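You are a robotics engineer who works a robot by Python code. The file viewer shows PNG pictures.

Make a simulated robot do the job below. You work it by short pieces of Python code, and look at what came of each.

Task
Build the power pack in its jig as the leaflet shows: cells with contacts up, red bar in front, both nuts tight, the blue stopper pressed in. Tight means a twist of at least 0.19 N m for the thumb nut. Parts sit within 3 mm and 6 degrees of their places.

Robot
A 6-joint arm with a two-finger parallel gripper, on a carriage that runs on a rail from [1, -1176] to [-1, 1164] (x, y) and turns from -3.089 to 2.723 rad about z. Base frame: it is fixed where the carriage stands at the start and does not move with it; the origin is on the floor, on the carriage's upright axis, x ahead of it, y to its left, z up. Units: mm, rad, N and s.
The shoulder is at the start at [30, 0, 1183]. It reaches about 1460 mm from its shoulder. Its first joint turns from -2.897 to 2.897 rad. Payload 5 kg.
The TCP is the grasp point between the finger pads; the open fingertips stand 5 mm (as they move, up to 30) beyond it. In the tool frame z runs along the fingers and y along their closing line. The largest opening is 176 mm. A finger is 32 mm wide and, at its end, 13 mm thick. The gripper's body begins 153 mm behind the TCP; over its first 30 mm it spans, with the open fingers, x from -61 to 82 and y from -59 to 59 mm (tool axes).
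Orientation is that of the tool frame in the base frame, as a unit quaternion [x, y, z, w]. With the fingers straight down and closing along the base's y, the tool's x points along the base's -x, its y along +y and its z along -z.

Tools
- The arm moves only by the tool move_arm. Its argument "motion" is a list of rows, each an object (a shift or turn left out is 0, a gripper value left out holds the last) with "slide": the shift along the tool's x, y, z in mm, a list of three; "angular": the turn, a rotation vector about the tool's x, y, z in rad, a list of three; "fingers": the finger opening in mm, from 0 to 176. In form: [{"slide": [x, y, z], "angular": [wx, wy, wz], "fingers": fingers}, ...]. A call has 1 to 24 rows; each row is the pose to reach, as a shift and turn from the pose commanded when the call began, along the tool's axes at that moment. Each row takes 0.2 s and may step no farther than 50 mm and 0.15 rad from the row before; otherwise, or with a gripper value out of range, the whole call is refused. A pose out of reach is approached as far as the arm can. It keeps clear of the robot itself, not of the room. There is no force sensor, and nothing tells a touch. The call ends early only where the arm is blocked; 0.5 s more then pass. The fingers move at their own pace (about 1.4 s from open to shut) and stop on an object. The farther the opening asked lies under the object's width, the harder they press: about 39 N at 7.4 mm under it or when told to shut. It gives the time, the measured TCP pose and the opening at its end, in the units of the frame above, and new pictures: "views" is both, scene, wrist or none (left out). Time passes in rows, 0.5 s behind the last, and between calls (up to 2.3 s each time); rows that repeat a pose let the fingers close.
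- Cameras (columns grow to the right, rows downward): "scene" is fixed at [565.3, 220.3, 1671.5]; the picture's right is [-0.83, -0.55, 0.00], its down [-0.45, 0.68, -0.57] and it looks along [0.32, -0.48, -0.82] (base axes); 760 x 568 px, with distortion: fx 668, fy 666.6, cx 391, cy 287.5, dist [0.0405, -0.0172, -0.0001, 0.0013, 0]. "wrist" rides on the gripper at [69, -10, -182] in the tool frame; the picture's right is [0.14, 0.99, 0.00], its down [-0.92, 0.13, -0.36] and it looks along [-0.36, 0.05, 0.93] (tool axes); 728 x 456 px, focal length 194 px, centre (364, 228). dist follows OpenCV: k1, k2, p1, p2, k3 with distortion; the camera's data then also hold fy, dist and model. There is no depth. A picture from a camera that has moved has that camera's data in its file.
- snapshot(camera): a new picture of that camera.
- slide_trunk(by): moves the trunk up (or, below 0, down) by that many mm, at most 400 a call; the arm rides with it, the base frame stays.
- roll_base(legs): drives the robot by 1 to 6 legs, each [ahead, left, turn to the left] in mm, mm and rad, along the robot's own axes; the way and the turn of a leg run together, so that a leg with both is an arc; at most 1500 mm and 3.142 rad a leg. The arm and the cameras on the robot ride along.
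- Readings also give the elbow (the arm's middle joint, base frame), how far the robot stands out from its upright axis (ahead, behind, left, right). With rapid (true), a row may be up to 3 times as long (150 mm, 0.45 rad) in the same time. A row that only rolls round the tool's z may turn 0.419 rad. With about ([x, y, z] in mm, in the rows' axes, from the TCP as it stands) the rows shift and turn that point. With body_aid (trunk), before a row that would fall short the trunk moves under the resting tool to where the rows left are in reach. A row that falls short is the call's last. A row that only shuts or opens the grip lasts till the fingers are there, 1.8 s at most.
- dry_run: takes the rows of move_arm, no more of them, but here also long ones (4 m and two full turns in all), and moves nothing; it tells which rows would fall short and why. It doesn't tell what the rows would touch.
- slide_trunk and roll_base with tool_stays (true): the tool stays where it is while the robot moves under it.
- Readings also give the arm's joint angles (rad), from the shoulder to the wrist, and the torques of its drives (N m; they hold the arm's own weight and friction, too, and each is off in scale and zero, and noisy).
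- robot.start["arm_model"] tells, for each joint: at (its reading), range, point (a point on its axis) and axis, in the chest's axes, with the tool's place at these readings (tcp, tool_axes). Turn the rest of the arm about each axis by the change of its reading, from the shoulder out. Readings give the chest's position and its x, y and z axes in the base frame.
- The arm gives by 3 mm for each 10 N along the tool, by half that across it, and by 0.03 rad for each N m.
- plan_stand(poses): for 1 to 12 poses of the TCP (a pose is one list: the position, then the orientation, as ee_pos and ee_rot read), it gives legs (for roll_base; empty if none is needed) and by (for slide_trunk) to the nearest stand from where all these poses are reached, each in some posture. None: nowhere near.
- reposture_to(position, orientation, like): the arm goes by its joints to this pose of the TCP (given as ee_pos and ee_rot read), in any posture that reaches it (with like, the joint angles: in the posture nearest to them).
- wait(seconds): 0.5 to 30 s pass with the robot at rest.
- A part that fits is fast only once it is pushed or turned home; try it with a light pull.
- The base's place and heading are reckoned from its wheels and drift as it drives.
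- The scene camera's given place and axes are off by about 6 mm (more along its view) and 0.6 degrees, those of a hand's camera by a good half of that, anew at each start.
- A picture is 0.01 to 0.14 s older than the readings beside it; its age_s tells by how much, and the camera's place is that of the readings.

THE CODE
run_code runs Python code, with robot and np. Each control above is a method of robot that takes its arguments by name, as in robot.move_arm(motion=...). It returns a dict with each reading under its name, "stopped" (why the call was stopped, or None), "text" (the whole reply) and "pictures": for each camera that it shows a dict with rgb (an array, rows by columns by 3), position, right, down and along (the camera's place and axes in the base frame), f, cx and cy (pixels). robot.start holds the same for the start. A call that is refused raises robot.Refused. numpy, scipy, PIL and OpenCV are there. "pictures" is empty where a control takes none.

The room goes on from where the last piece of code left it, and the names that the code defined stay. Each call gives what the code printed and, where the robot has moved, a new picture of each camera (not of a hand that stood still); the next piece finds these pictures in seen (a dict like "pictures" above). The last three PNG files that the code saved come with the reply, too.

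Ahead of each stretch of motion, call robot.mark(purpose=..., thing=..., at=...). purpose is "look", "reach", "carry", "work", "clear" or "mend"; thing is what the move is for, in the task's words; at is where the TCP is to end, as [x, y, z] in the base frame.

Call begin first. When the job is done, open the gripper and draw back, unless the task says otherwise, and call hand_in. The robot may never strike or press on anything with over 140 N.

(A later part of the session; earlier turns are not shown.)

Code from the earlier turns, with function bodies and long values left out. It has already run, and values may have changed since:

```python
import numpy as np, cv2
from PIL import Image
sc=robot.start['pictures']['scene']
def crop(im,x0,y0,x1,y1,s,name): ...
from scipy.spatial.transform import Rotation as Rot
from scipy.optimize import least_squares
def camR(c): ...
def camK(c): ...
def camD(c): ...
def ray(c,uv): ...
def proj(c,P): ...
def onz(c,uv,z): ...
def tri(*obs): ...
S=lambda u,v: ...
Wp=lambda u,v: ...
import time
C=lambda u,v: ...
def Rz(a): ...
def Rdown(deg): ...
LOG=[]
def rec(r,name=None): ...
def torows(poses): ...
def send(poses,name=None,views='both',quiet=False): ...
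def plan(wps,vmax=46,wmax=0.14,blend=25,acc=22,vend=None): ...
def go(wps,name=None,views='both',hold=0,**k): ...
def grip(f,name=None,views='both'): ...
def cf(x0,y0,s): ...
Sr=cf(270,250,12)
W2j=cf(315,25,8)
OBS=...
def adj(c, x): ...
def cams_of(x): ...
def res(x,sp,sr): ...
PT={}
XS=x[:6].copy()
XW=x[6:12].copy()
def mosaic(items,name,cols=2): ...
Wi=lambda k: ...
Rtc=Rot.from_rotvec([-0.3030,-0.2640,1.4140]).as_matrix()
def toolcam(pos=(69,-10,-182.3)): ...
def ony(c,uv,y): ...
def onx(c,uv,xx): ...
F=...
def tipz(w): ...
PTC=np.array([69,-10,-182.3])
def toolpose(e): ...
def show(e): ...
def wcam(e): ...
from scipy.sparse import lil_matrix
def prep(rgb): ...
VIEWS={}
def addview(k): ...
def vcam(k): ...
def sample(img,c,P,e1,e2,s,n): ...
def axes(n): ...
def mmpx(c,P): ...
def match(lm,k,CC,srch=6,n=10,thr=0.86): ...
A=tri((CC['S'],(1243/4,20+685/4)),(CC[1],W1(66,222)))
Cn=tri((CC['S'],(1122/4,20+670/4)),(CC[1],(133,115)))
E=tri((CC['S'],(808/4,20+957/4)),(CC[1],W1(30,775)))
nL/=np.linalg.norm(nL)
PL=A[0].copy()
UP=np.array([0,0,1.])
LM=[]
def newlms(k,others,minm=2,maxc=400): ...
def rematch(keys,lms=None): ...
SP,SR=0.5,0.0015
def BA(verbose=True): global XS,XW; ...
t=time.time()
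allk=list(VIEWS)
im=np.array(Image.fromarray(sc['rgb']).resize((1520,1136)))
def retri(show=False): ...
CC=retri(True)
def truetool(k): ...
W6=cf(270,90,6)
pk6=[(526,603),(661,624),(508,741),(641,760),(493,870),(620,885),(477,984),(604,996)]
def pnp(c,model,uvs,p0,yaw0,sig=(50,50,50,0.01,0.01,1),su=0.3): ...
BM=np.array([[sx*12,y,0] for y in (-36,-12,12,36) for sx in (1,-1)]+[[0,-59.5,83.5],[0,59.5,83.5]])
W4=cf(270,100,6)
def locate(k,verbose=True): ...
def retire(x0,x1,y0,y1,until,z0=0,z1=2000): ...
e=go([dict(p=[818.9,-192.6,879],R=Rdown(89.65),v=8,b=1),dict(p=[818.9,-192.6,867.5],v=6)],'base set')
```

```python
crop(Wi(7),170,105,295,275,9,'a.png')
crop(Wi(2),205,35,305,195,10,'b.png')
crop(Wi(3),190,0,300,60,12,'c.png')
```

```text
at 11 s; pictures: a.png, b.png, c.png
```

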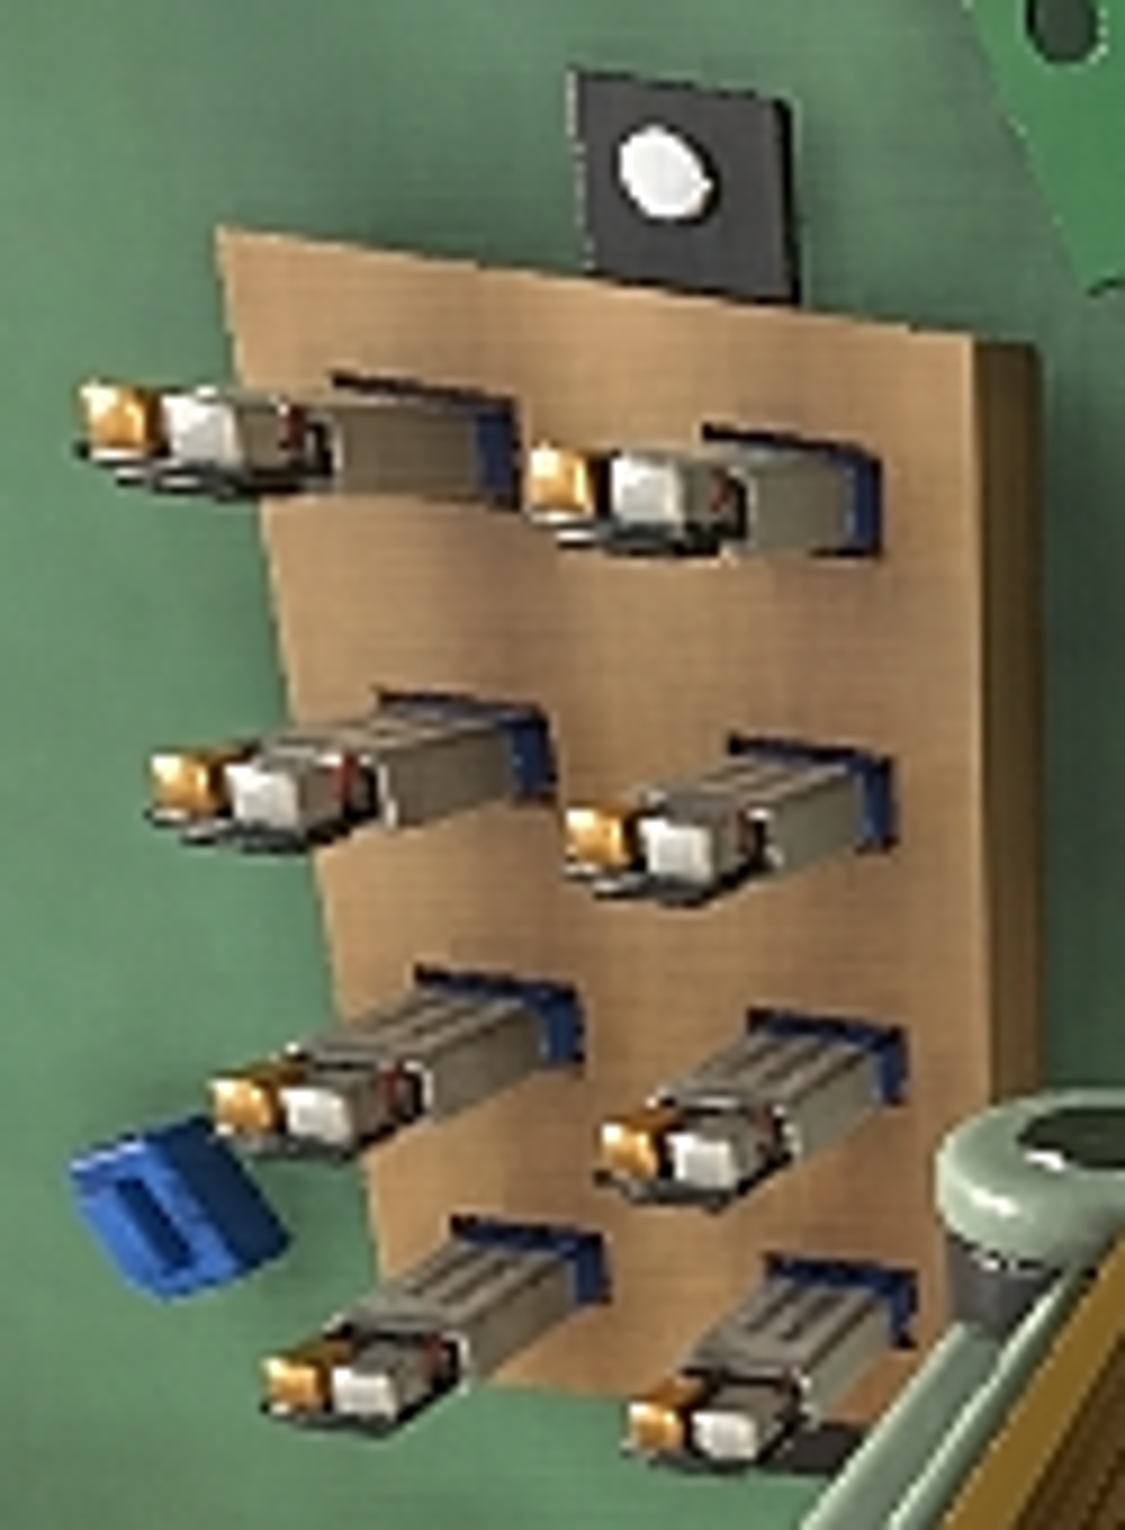

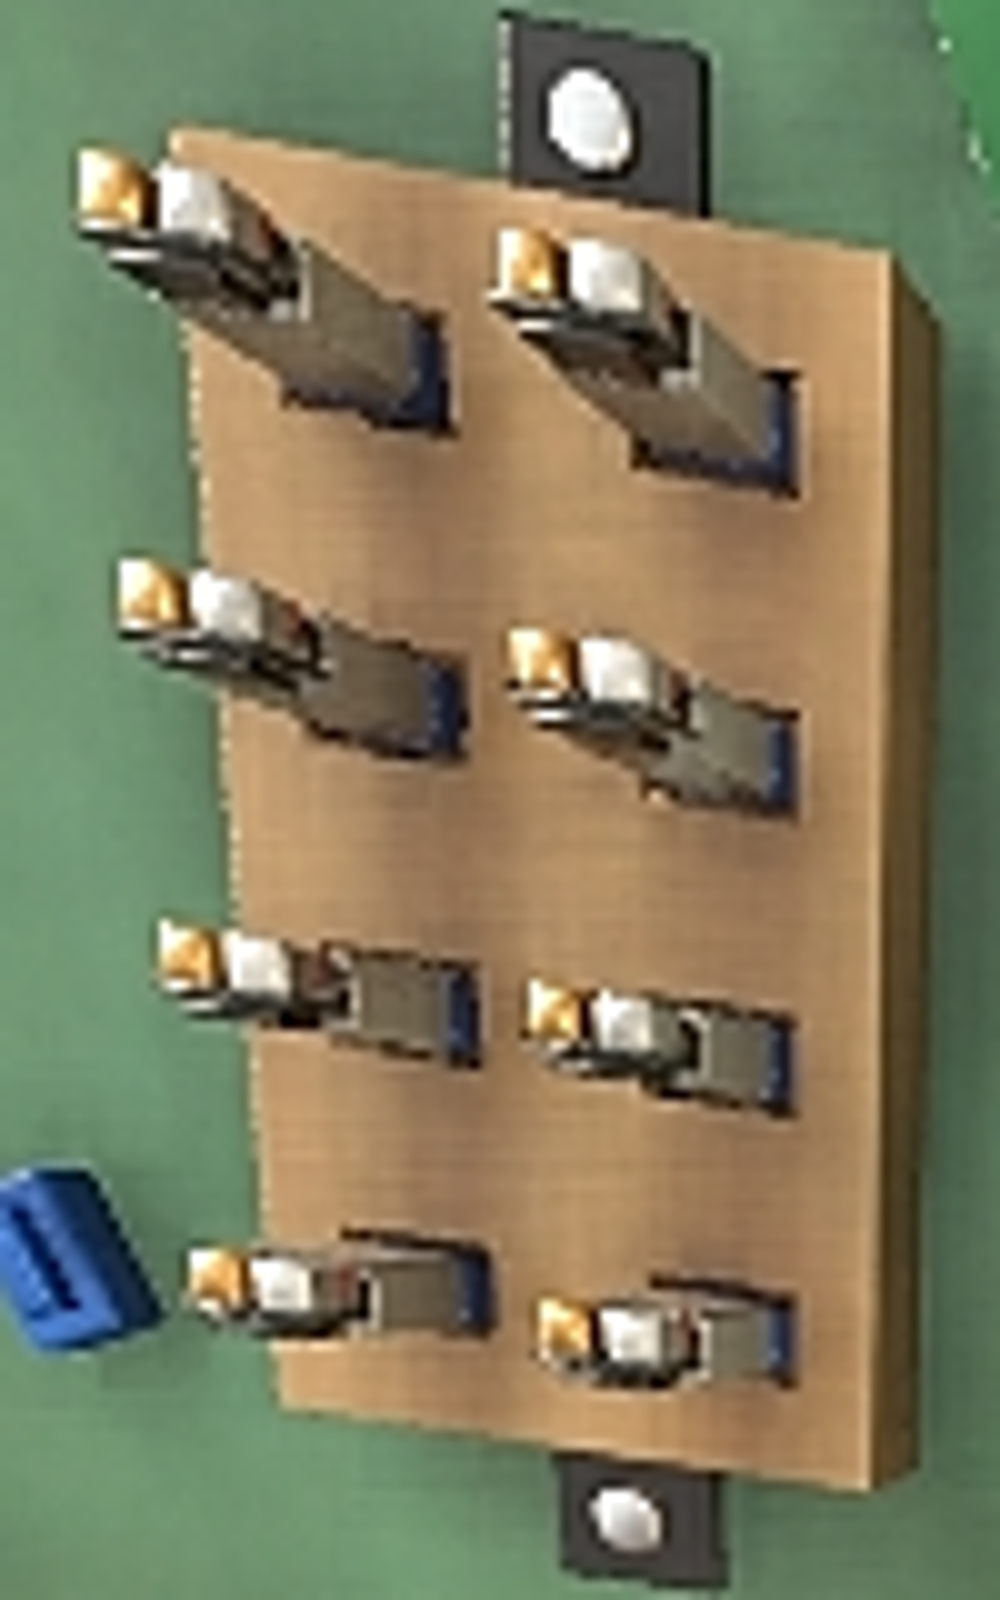

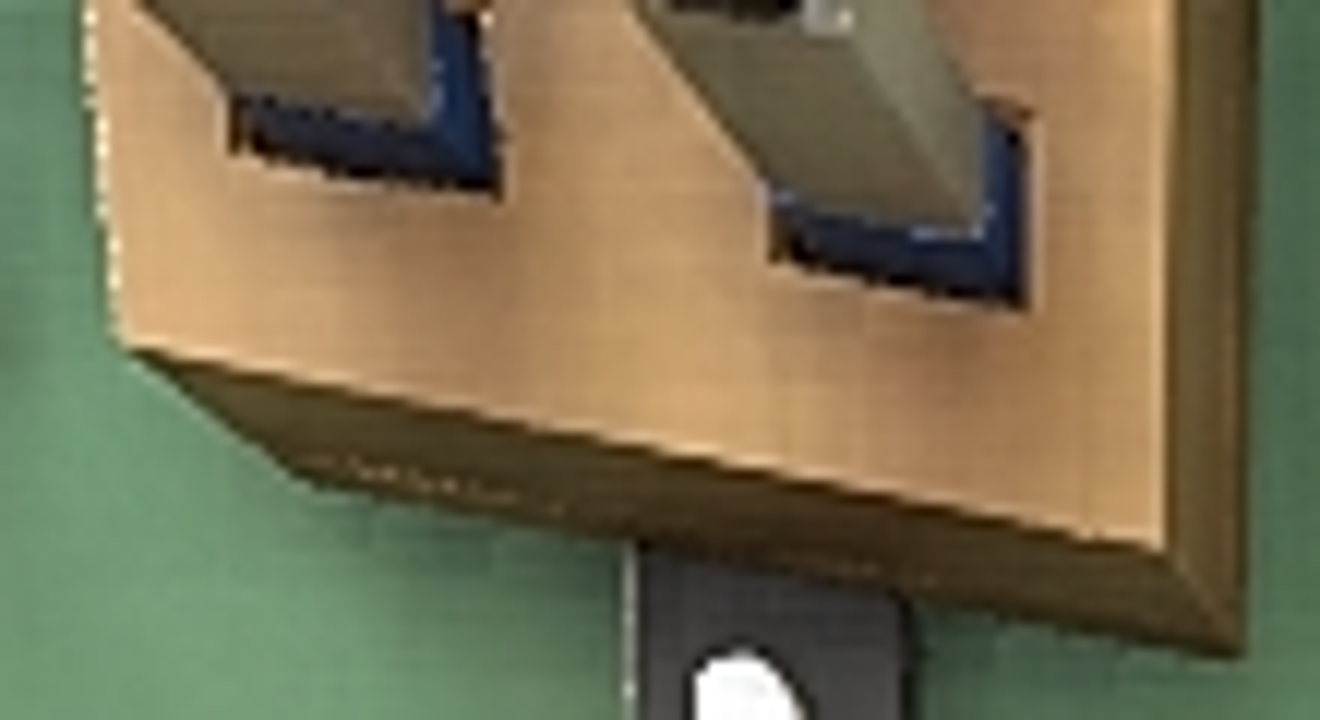

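```python
CC={k:vcam(k) for k in VIEWS}
W7=cf(170,105,9);W2r=cf(205,35,10);W3r=cf(190,0,12)
wh7=[(192,420),(645,485),(258,795),(675,848),(312,1115),(700,1162),(360,1395),(722,1438)]
wh2=[(190,200),(603,275),(223,605),(615,670),(254,963),(622,1022),(278,1285),(630,1333)]
whS=[(790,172),None,(622,355),(888,502),(453,540),(722,693),(282,735),(547,893)]
or7=[(105,410),(552,478),(178,780),(592,833),(238,1103),(625,1148),(290,1380),(652,1423)]
or2=[(103,183),(522,262),(143,590),(535,657),(183,950),(550,1008),(213,1275),(560,1323)]
orS=[(738,145),(995,283),(570,325),(830,472),(403,510),(663,665),(228,702),(492,860)]
for i in range(8):
    ob=[(CC[7],W7(*wh7[i])),(CC[2],W2r(*wh2[i]))]+([(CC['S'],Sr(*whS[i]))] if whS[i] else [])
    print(tri(*ob),tri((CC[7],W7(*or7[i])),(CC[2],W2r(*or2[i])),(CC['S'],Sr(*orS[i]))))
print('body top corner -x,+y',tri((CC[7],W7(728,555)),(CC[2],W2r(697,380)),(CC['S'],Sr(1052,402))),tri((CC[7],W7(335,497)),(CC[2],W2r(303,318)),(CC['S'],Sr(795,255))),tri((CC[7],W7(388,825)),(CC['S'],Sr(635,435))))
print('body top corner -x,-y',tri((CC[7],W7(735,465)),(CC[2],W2r(697,320))),tri((CC[7],W7(770,800)),(CC[2],W2r(690,685))))
print('blue top -x+y',tri((CC[3],W3r(982,235)),(CC['S'],Sr(575,1068))),tri((CC[3],W3r(430,128)),(CC['S'],Sr(308,908))), 'blue +x+y',tri((CC[3],W3r(778,190)),(CC['S'],Sr(482,1022))))
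zr=841.6
print('pockets7',[onz(CC[7],W7(*p),zr).round(1) for p in [(332,371),(514,398),(520,508),(702,424),(882,452),(882,556),(378,688),(550,707),(556,803),(728,737),(892,759),(892,851),(415,967),(578,988),(583,1067),(748,1010),(905,1028),(905,1105),(450,1216),(605,1233),(610,1303),(765,1255),(916,1268),(914,1345)]])
print('pockets3',[onz(CC[3],W3r(*p),zr).round(1) for p in [(228,155),(505,200),(770,265),(1028,313),(1033,110)]])
```

```text
(array([ 969.41, -245.37,  876.89]), [0.4, 0.2, 0.3]) (array([ 977.41, -245.3 ,  876.86]), [0.2, 0.1, 0.3])
(array([ 929.77, -245.2 ,  876.05]), [0.1, 0.1]) (array([ 937.14, -244.79,  877.72]), [0.1, 0.2, 0.2])
(array([ 969.48, -210.86,  877.07]), [0.1, 0.2, 0.1]) (array([ 977.79, -211.17,  876.49]), [0.1, 0.1, 0.0])
(array([ 929.12, -210.88,  877.31]), [0.0, 0.1, 0.1]) (array([ 937.91, -211.04,  876.33]), [0.1, 0.0, 0.1])
(array([ 969.33, -176.93,  877.56]), [0.1, 0.2, 0.1]) (array([ 977.14, -177.16,  877.28]), [0.1, 0.2, 0.2])
(array([ 929.06, -176.89,  877.92]), [0.0, 0.1, 0.1]) (array([ 937.72, -176.95,  876.58]), [0.2, 0.3, 0.2])
(array([ 969.12, -143.04,  877.96]), [0.0, 0.3, 0.2]) (array([ 977.38, -143.26,  877.15]), [0.1, 0.2, 0.2])
(array([ 929.25, -143.01,  877.93]), [0.3, 0.5, 0.3]) (array([ 937.62, -143.2 ,  877.18]), [0.2, 0.2, 0.1])
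body top corner -x,+y (array([ 924.54, -239.1 ,  869.76]), [1.2, 1.2, 0.6]) (array([ 964.25, -239.39,  868.79]), [0.2, 0.4, 0.6]) (array([ 964.88, -206.55,  867.75]), [0.5, 0.5])
body top corner -x,-y (array([ 926.77, -246.78,  863.73]), [1.0, 1.0]) (array([ 927.63, -212.95,  862.09]), [0.2, 0.2])
blue top -x+y (array([ 981.34, -194.62,  716.1 ]), [0.6, 0.6]) (array([ 969.36, -140.94,  839.95]), [0.9, 0.9]) blue +x+y (array([ 926.04, -125.42,  874.89]), [0.3, 0.3])
pockets7 [array([ 982.7, -249.2,  841.6]), array([ 963.3, -249. ,  841.6]), array([ 964. , -237.3,  841.6]), array([ 943. , -249. ,  841.6]), array([ 923.4, -248.6,  841.6]), array([ 923.8, -237.4,  841.6]), array([ 982.7, -214.8,  841.6]), array([ 963.1, -215.2,  841.6]), array([ 963.6, -203.7,  841.6]), array([ 942.7, -214.4,  841.6]), array([ 923.7, -214.3,  841.6]), array([ 924.1, -203.1,  841.6]), array([ 983.1, -180.6,  841.6]), array([ 963.4, -180.5,  841.6]), array([ 963.9, -170. ,  841.6]), array([ 942.8, -180.4,  841.6]), array([ 923.5, -180.5,  841.6]), array([ 923.9, -170.1,  841.6]), array([ 983.2, -146.6,  841.6]), array([ 963.5, -146.8,  841.6]), array([ 963.8, -136.4,  841.6]), array([ 942.9, -146.3,  841.6]), array([ 923.3, -146.9,  841.6]), array([ 924. , -135.3,  841.6])]
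pockets3 [array([ 983.4, -135.4,  841.6]), array([ 963. , -135.9,  841.6]), array([ 943.2, -135.1,  841.6]), array([ 923.7, -135.3,  841.6]), array([ 923.3, -147.3,  841.6])]
at 11 s; pictures: none, as the robot has not moved
```

```python
robot.mark(purpose='clear',thing='black base',at=[819,-192.6,900])
e=grip(72,'base release',views='none')
robot.mark(purpose='reach',thing='cell 1',at=[933.3,-144,892])
e=go([dict(p=[819,-192.6,905],v=25,b=15),dict(p=[860,-185,930],R=Rdown(90),f=40,b=20),dict(p=[933.6,-144,930],f=25,b=12),dict(p=[933.6,-144,913],v=15)],'cell1 hover')
c=locate(len(LOG)-1)
crop(e['pics']['wrist']['rgb'],300,80,540,300,6,'a.png')
crop(e['pics']['scene']['rgb'],260,250,490,440,6,'b.png')
```

```text
#8 base release t 11.5 cmd [ 818.9 -192.6  867.5] d [-0.3  1.2 -0.5] drot [-1.4 -4.2  3.3] w 71.9 stop None
    q [ 0.24  0.86  0.    1.72  0.    0.56 -1.81] tq [  3.67 -96.44  -0.01 -14.3    0.64   0.23  -0.1 ]
#9 cell1 hover t 13.4 cmd [ 933.6 -144.   913. ] d [ 1.  -0.6 -0.2] drot [ 2.8  8.5 -2.8] w 24.8 stop None
    by cam: d [ 0.5 -0.9 -0.5] drot [ 2.6  6.4 -3.2]
    q [ 0.16  0.93  0.    1.41  0.    0.81 -1.73] tq [   3.85 -104.6    -0.01  -16.88    0.61    0.06   -0.02]
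  loc 9 118 med 0.15 true-cmd [-0.34 -0.7   0.07] [ 3.7  7.9 -3.6]
at 13 s; pictures: scene, wrist, a.png, b.png
```

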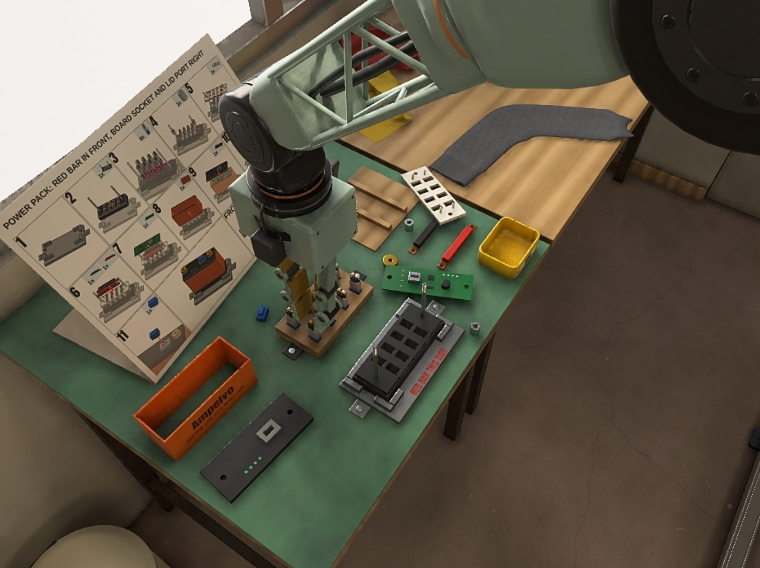

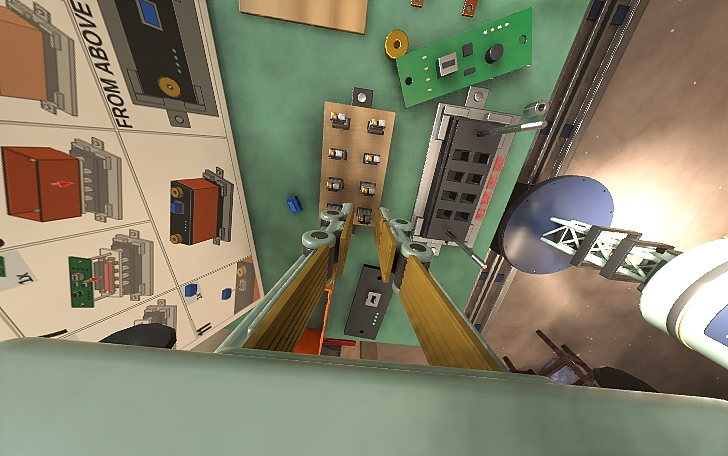

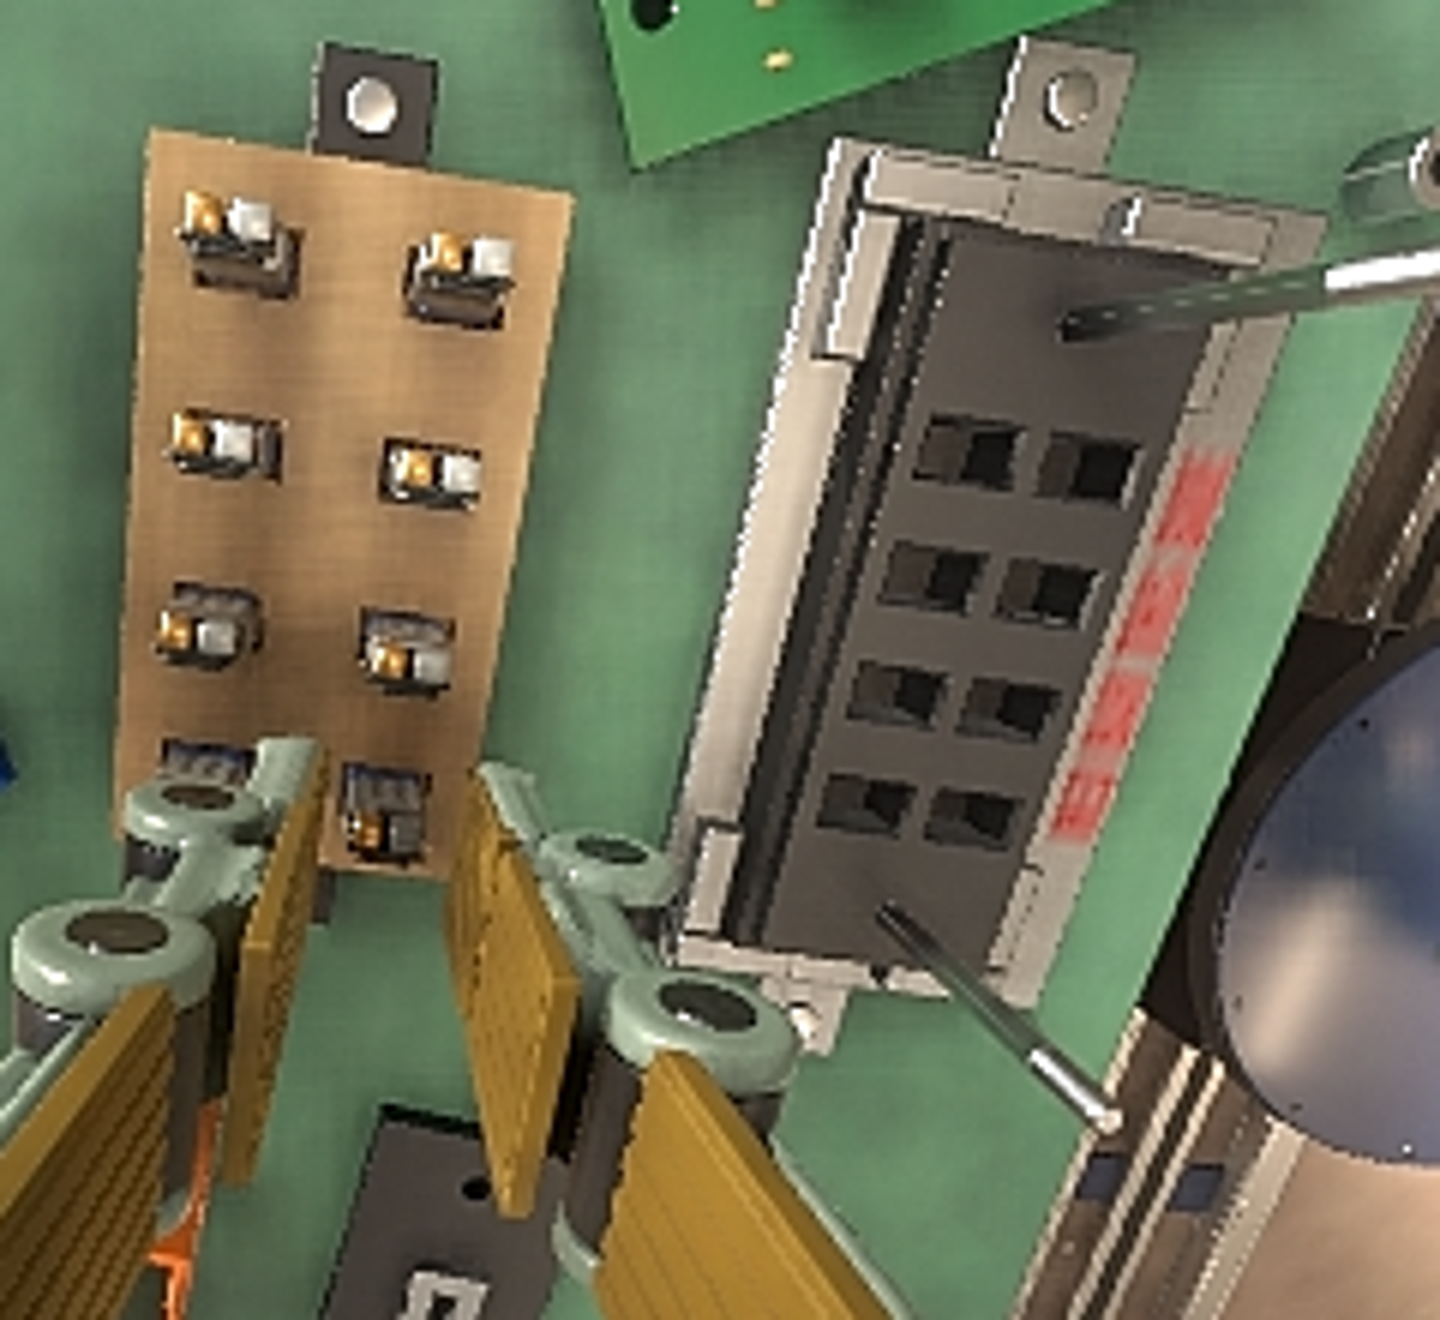

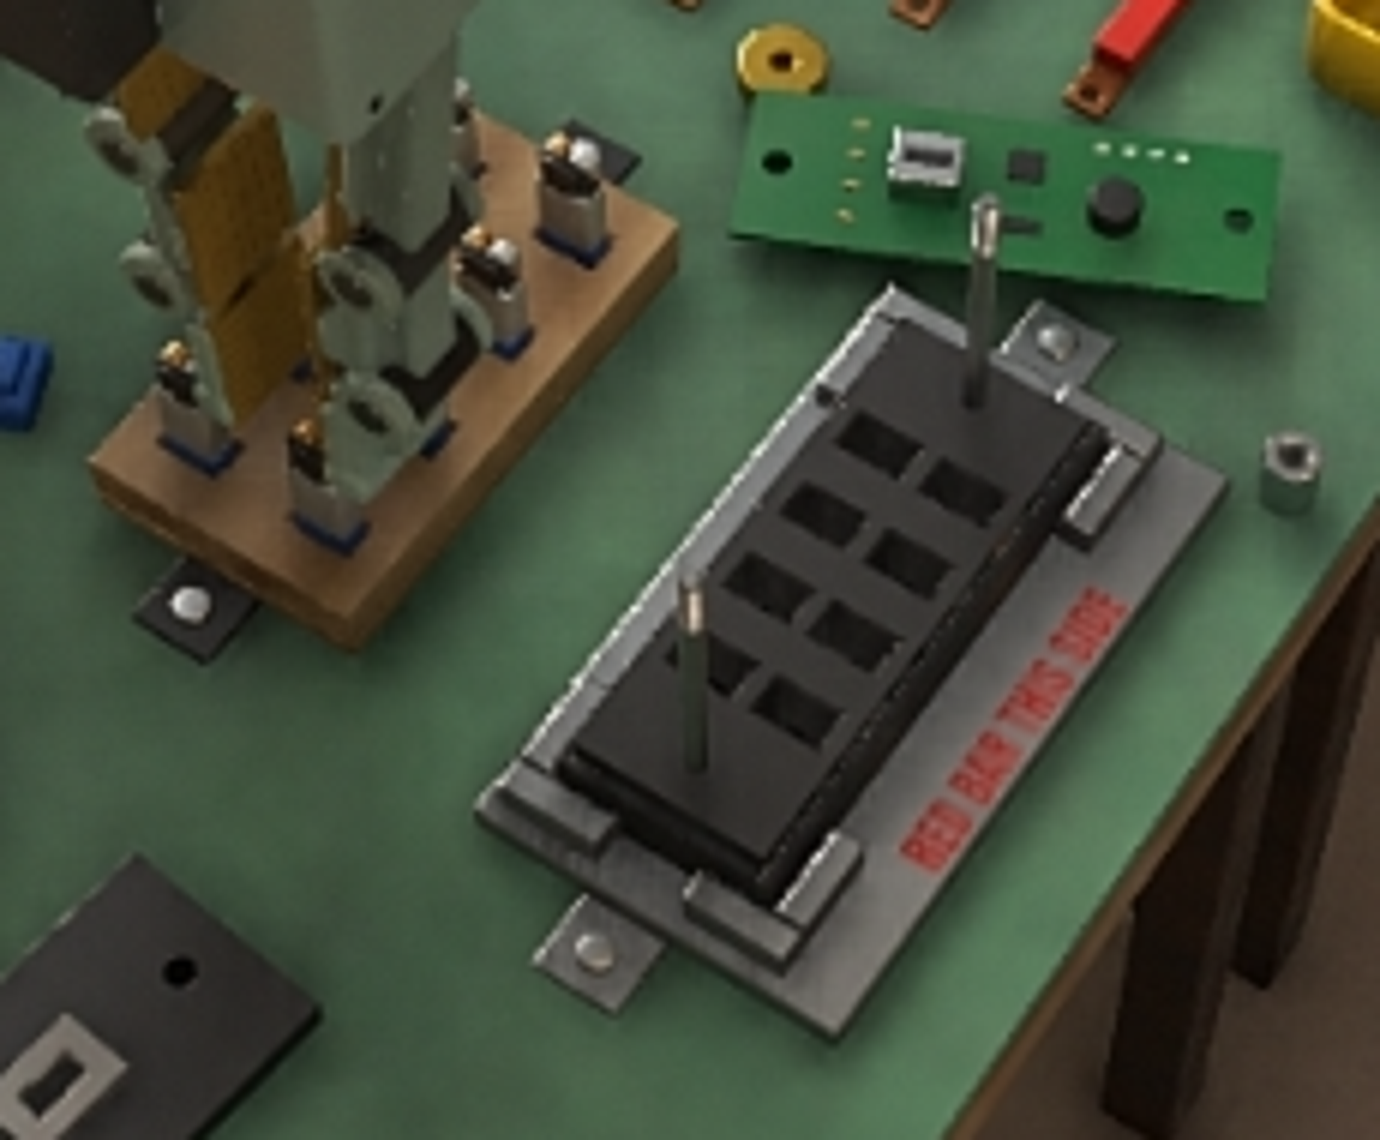

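```python
print(newlms(9,['S',1,2,3,6,7],maxc=250));rematch([7,9]);BA()
CC=retri();SC=CC['S']
W9=cf(300,80,6);S9=cf(260,250,6)
p9=[(970,452),(1089,470),(932,579),(1048,593),(897,696),(1009,708),(866,805),(973,816),None,(1106,1120)]
s9=[(879,444),(961,491),(822,512),(908,561),(768,584),(853,634),None,(796,708),(988,208),(692,582)]
def pnp2(obs,model,p0,yaw0,sig=(50,50,50,0.003,0.003,1),su=0.3):
    def r(v):
        R=Rot.from_rotvec([v[3],v[4],0]).as_matrix()@Rz(yaw0+v[5]);Q=model@R.T+p0+v[:3];o=[]
        for c,f,pts in obs:
            ii=[i for i,p in enumerate(pts) if p is not None]
            o+=list(((proj(c,Q[ii])-np.array([f(*pts[i]) for i in ii]))/su).ravel())
        return np.r_[o,v/np.array(sig)]
    o=least_squares(r,np.zeros(6),x_scale=[1,1,1,.01,.01,.01],loss='soft_l1',f_scale=2);v=o.x
    return p0+v[:3],v[3:5]*1000,np.degrees(yaw0+v[5]),np.abs(o.fun[:-6]).max()*su
print(pnp2([(CC[9],W9,p9),(SC,S9,s9)],BM,np.array([818,-191,853.]),0))
print(pnp2([(CC[7],W6,pk6+[(657,537),(507,1463)])],BM,np.array([818,-191,853.]),0))
for n in ['jigscrewR','jigscrewL','jigFR','jigFL','jigBL','rackFR','rackFL','rackBL','rackBR','tablec','caseb1','caseb2']: print(n,PT[n])
for i in range(8):
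    print(onz(CC[9],W9(*[(250,219),(492,257),(234,441),(459,469),(215,636),(431,663),(0,0),(402,832)][i]),877.3),tri((CC[7],W7(*wh7[i])),(CC[2],W2r(*wh2[i])))[0])
crop(Wi(9),425,135,505,230,14,'a.png')
mosaic([(Wi(9),305,195,425,290,10)],'b.png',1)
```

```text
26
it 8 lms 231 XS [-0.17 -4.62 -4.94] [ 6.91  3.64 -2.95] XW [-1.24 -1.09  1.23] [2.75 2.23 4.81]
S 191 med err 0.11 [0. 0. 0.] [0. 0. 0.]
0 52 med err 0.10 [-0.02 -0.14  0.22] [ 0.34  0.16 -0.11]
1 178 med err 0.08 [-0.36  0.31  0.01] [-1.18  1.68  0.67]
2 155 med err 0.09 [ 0.32 -0.11 -0.34] [1.26 0.28 0.74]
3 57 med err 0.10 [-0.43  0.85  0.63] [ 0.85 -0.26 -0.49]
4 33 med err 0.14 [ 0.34 -0.69 -0.21] [ 1.25 -1.43 -0.61]
6 125 med err 0.08 [-0.53 -1.08  0.3 ] [-1.82 -0.75  0.12]
7 107 med err 0.08 [ 0.35  0.73 -0.3 ] [ 0.73 -0.41 -0.82]
9 143 med err 0.09 [ 0.28  0.08 -0.25] [-1.18  0.93  0.93]
(array([ 819.05, -191.01,  853.97]), array([-5.88, -2.79]), np.float64(-0.07660481708867921), np.float64(1.1390069635017994))
(array([ 818.84, -191.07,  853.58]), array([-0.86, -2.87]), np.float64(-0.15864766625482454), np.float64(0.7697108739135388))
jigscrewR [ 818.55 -293.88  825.65]
jigscrewL [819.13 -89.62 825.77]
jigFR [ 761.49 -280.34  828.77]
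jigFL [ 761.04 -102.74  829.39]
jigBL [ 863.39 -103.36  828.13]
rackFR [ 913.68 -262.24  839.45]
rackFL [ 912.68 -122.13  841.78]
rackBL [ 993.28 -121.85  841.47]
rackBR [ 993.94 -261.99  839.91]
tablec [730.25 121.54 821.58]
caseb1 [964.55 -44.9  822.49]
caseb2 [975.72 103.42 822.19]
[ 969.57 -244.61  877.3 ] [ 970.47 -245.13  875.97]
[ 929.72 -244.44  877.3 ] [ 930.43 -244.94  875.38]
[ 969.27 -210.72  877.3 ] [ 969.82 -210.6   876.95]
[ 930.03 -211.33  877.3 ] [ 929.72 -210.59  876.77]
[ 969.87 -177.04  877.3 ] [ 969.49 -176.71  877.52]
[ 929.95 -177.28  877.3 ] [ 929.72 -176.52  877.28]
[1010.06 -268.81  877.3 ] [ 969.84 -142.62  877.39]
[ 930.76 -144.01  877.3 ] [ 929.12 -143.26  878.74]
at 13 s; pictures: a.png, b.png
```

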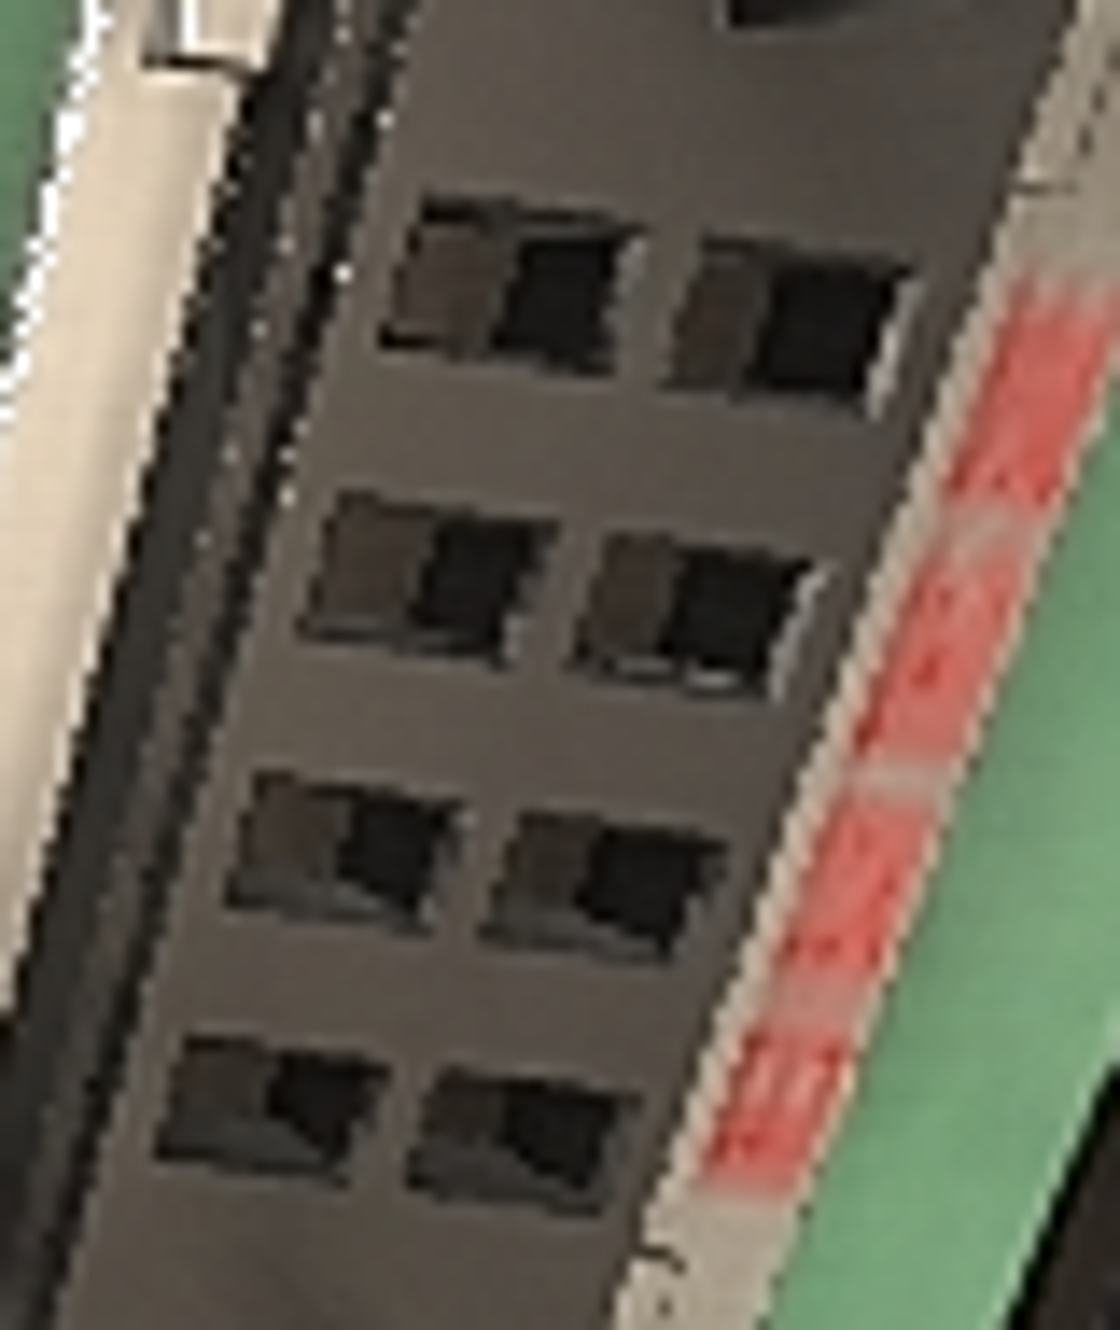

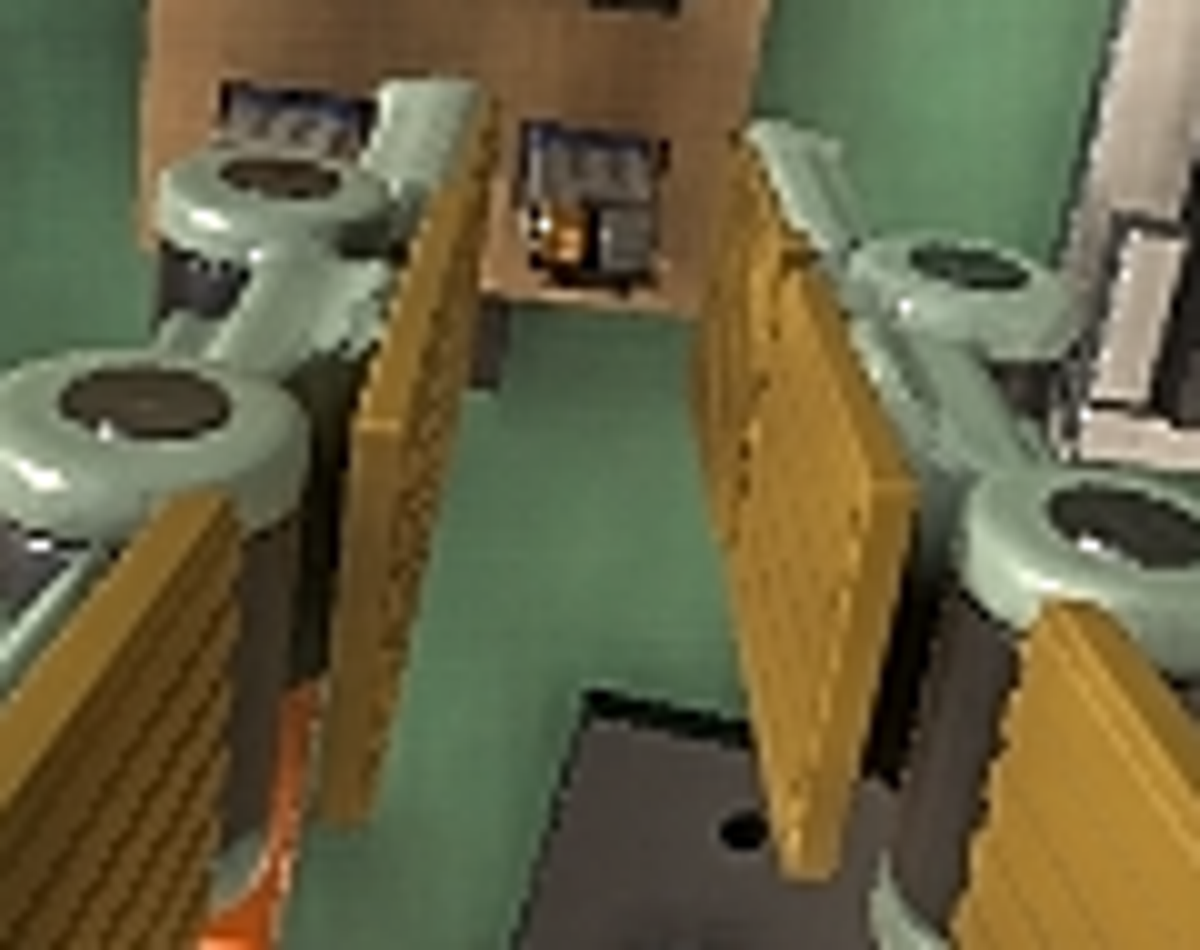

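```python
W9p=cf(425,135,14)
print('depth',[onx(CC[9],W9p(*p),xx).round(1) for p,xx in [((505,285),821.2),((755,325),797.2),((428,570),821.2),((668,610),797.2)]], 'rim',[onx(CC[9],W9p(*p),xx).round(1) for p,xx in [((622,300),821.2),((885,340),797.2)]])
FO=[]
for w,(fl,L,fr,Rr) in F.items(): FO.append((w,[fl(*L[0]),fl(*L[1]),fr(*Rr[0]),fr(*Rr[1])]))
f9=cf(305,195,10)
FO.append((24.8,[f9(497,97),None,f9(733,132),f9(692,385)]))
def fres(v,xw):
    c=dict(position=PTC.copy(),f=194.5,cx=364.,cy=228.);c['right'],c['down'],c['along']=Rtc.T;c=adj(c,xw);r=[]
    for i,(w,u) in enumerate(FO):
        Q=[[v[0],-w/2+v[1],v[2+i]],[-v[0],-w/2+v[1],v[2+i]],[v[0],w/2-v[1],v[2+i]],[-v[0],w/2-v[1],v[2+i]]]
        for q,uu in zip(Q,u):
            if uu is not None: r+=list((proj(c,q)[0]-uu)/0.4)
    return np.array(r)
o=least_squares(lambda v:np.r_[fres(v,XW),v[1]/0.2],[15,0,26,23,19,2,30]);print(o.x,o.cost);print(o.fun*0.4)
o=least_squares(lambda v:np.r_[fres(v[:7],XW+np.r_[v[7:10],v[10:13]/1000]),v[1]/0.2,v[7:10]/1,v[10:13]/1.5],[15,0,26,23,19,2,30]+[0]*6);print(o.x,o.cost);print(o.fun*0.4)
```

```text
depth [array([ 821.2, -227.9,  832.3]), array([ 797.2, -227.7,  831.7]), array([ 821.2, -202.9,  833.6]), array([ 797.2, -202.2,  832.7])] rim [array([ 821.2, -227. ,  853.3]), array([ 797.2, -227. ,  851.7])]
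[15.94 -0.58 28.49 25.99 22.66  3.34 28.97] 24.1984462265814
[ 0.14  0.21  0.3  -0.84  0.64 -0.16  0.24  0.52  0.45  0.53  0.38 -0.44  0.29 -0.37 -0.02  0.63  0.71  0.5   0.23  0.01  0.12 -0.13  0.25  0.17  0.43  0.87
  0.6   0.38 -0.18  0.08  0.15  0.18  0.6  -0.08  0.21 -0.51 -0.1   0.45 -1.16]
[15.79 -0.2  26.24 23.94 20.82  2.14 26.36  0.25  0.68  0.26 -0.24  0.28 -0.27] 14.07175841557292
[-0.17  0.15 -0.   -0.86  0.44 -0.18  0.03  0.52  0.07  0.42  0.01 -0.54  0.14 -0.42 -0.17  0.58  0.27  0.33 -0.19 -0.15 -0.   -0.21  0.13  0.07 -0.14  0.54
  0.06 -0.01 -0.26 -0.12  0.09 -0.09  0.55 -0.01 -0.24 -0.49 -0.55  0.53 -0.39  0.1   0.27  0.11 -0.07  0.08 -0.07]
at 13 s; pictures: none, as the robot has not moved
```

```python
e=go(dict(p=[934.0,-143.8,891],v=12),'cell1 down')
e=grip(8,'cell1 grip');c=locate(len(LOG)-1)
crop(e['pics']['wrist']['rgb'],320,170,410,260,12,'a.png')
robot.mark(purpose='carry',thing='cell 1 into the base',at=[831,-158,897])
e=go([dict(p=[934.0,-143.8,950],v=30,b=12),dict(p=[870,-158,952],b=20),dict(p=[831.3,-158,950],b=12),dict(p=[831.3,-158,923],v=18)],'cell1 over')
c=locate(len(LOG)-1)
crop(e['pics']['wrist']['rgb'],320,130,430,270,10,'b.png')
crop(e['pics']['scene']['rgb'],340,290,450,410,11,'c.png')
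```

```text
#10 cell1 down t 14.2 cmd [ 934.  -143.8  891. ] d [-2.  -2.5  0.3] drot [ 2.8  5.7 -2.8] w 24.8 stop None
    by cam: d [-0.6 -2.8  1.5] drot [ 4.7  5.4 -5.5]
    q [ 0.16  0.95  0.    1.41  0.    0.79 -1.73] tq [   4.54 -103.94    1.89  -17.21    0.53   -0.06    0.03]
#11 cell1 grip t 14.7 cmd [ 934.  -143.8  891. ] d [-1.9 -1.4 -1.8] drot [-4.2  1.4 -4.2] w 16.3 stop None
    by cam: d [-2.1 -0.5 -0.4] drot [-3.9  0.7 -3.7]
    q [ 0.16  0.94  0.    1.42 -0.01  0.77 -1.72] tq [   4.66 -105.71    0.7   -16.39    0.8    -0.05   -0.05]
  loc 11 138 med 0.11 true-cmd [-1.37 -1.45 -0.17] [-2.6 -0.3 -3.9]
#12 cell1 over t 16.6 cmd [ 831.3 -158.   923. ] d [-0.2  0.7 -0.1] drot [-2.8  0.  -2.8] w 16.3 stop None
    by cam: d [ 0.6  0.5 -0.6] drot [ 0.9  1.8 -4.2]
    q [ 0.19  0.8   0.    1.7  -0.    0.65 -1.76] tq [  1.7  -96.24   1.11 -16.24   0.44   0.14   0.09]
  loc 12 154 med 0.10 true-cmd [-0.11 -0.25 -0.87] [ 1.3  1.9 -3.9]
at 17 s; pictures: scene, wrist, a.png, b.png, c.png
```

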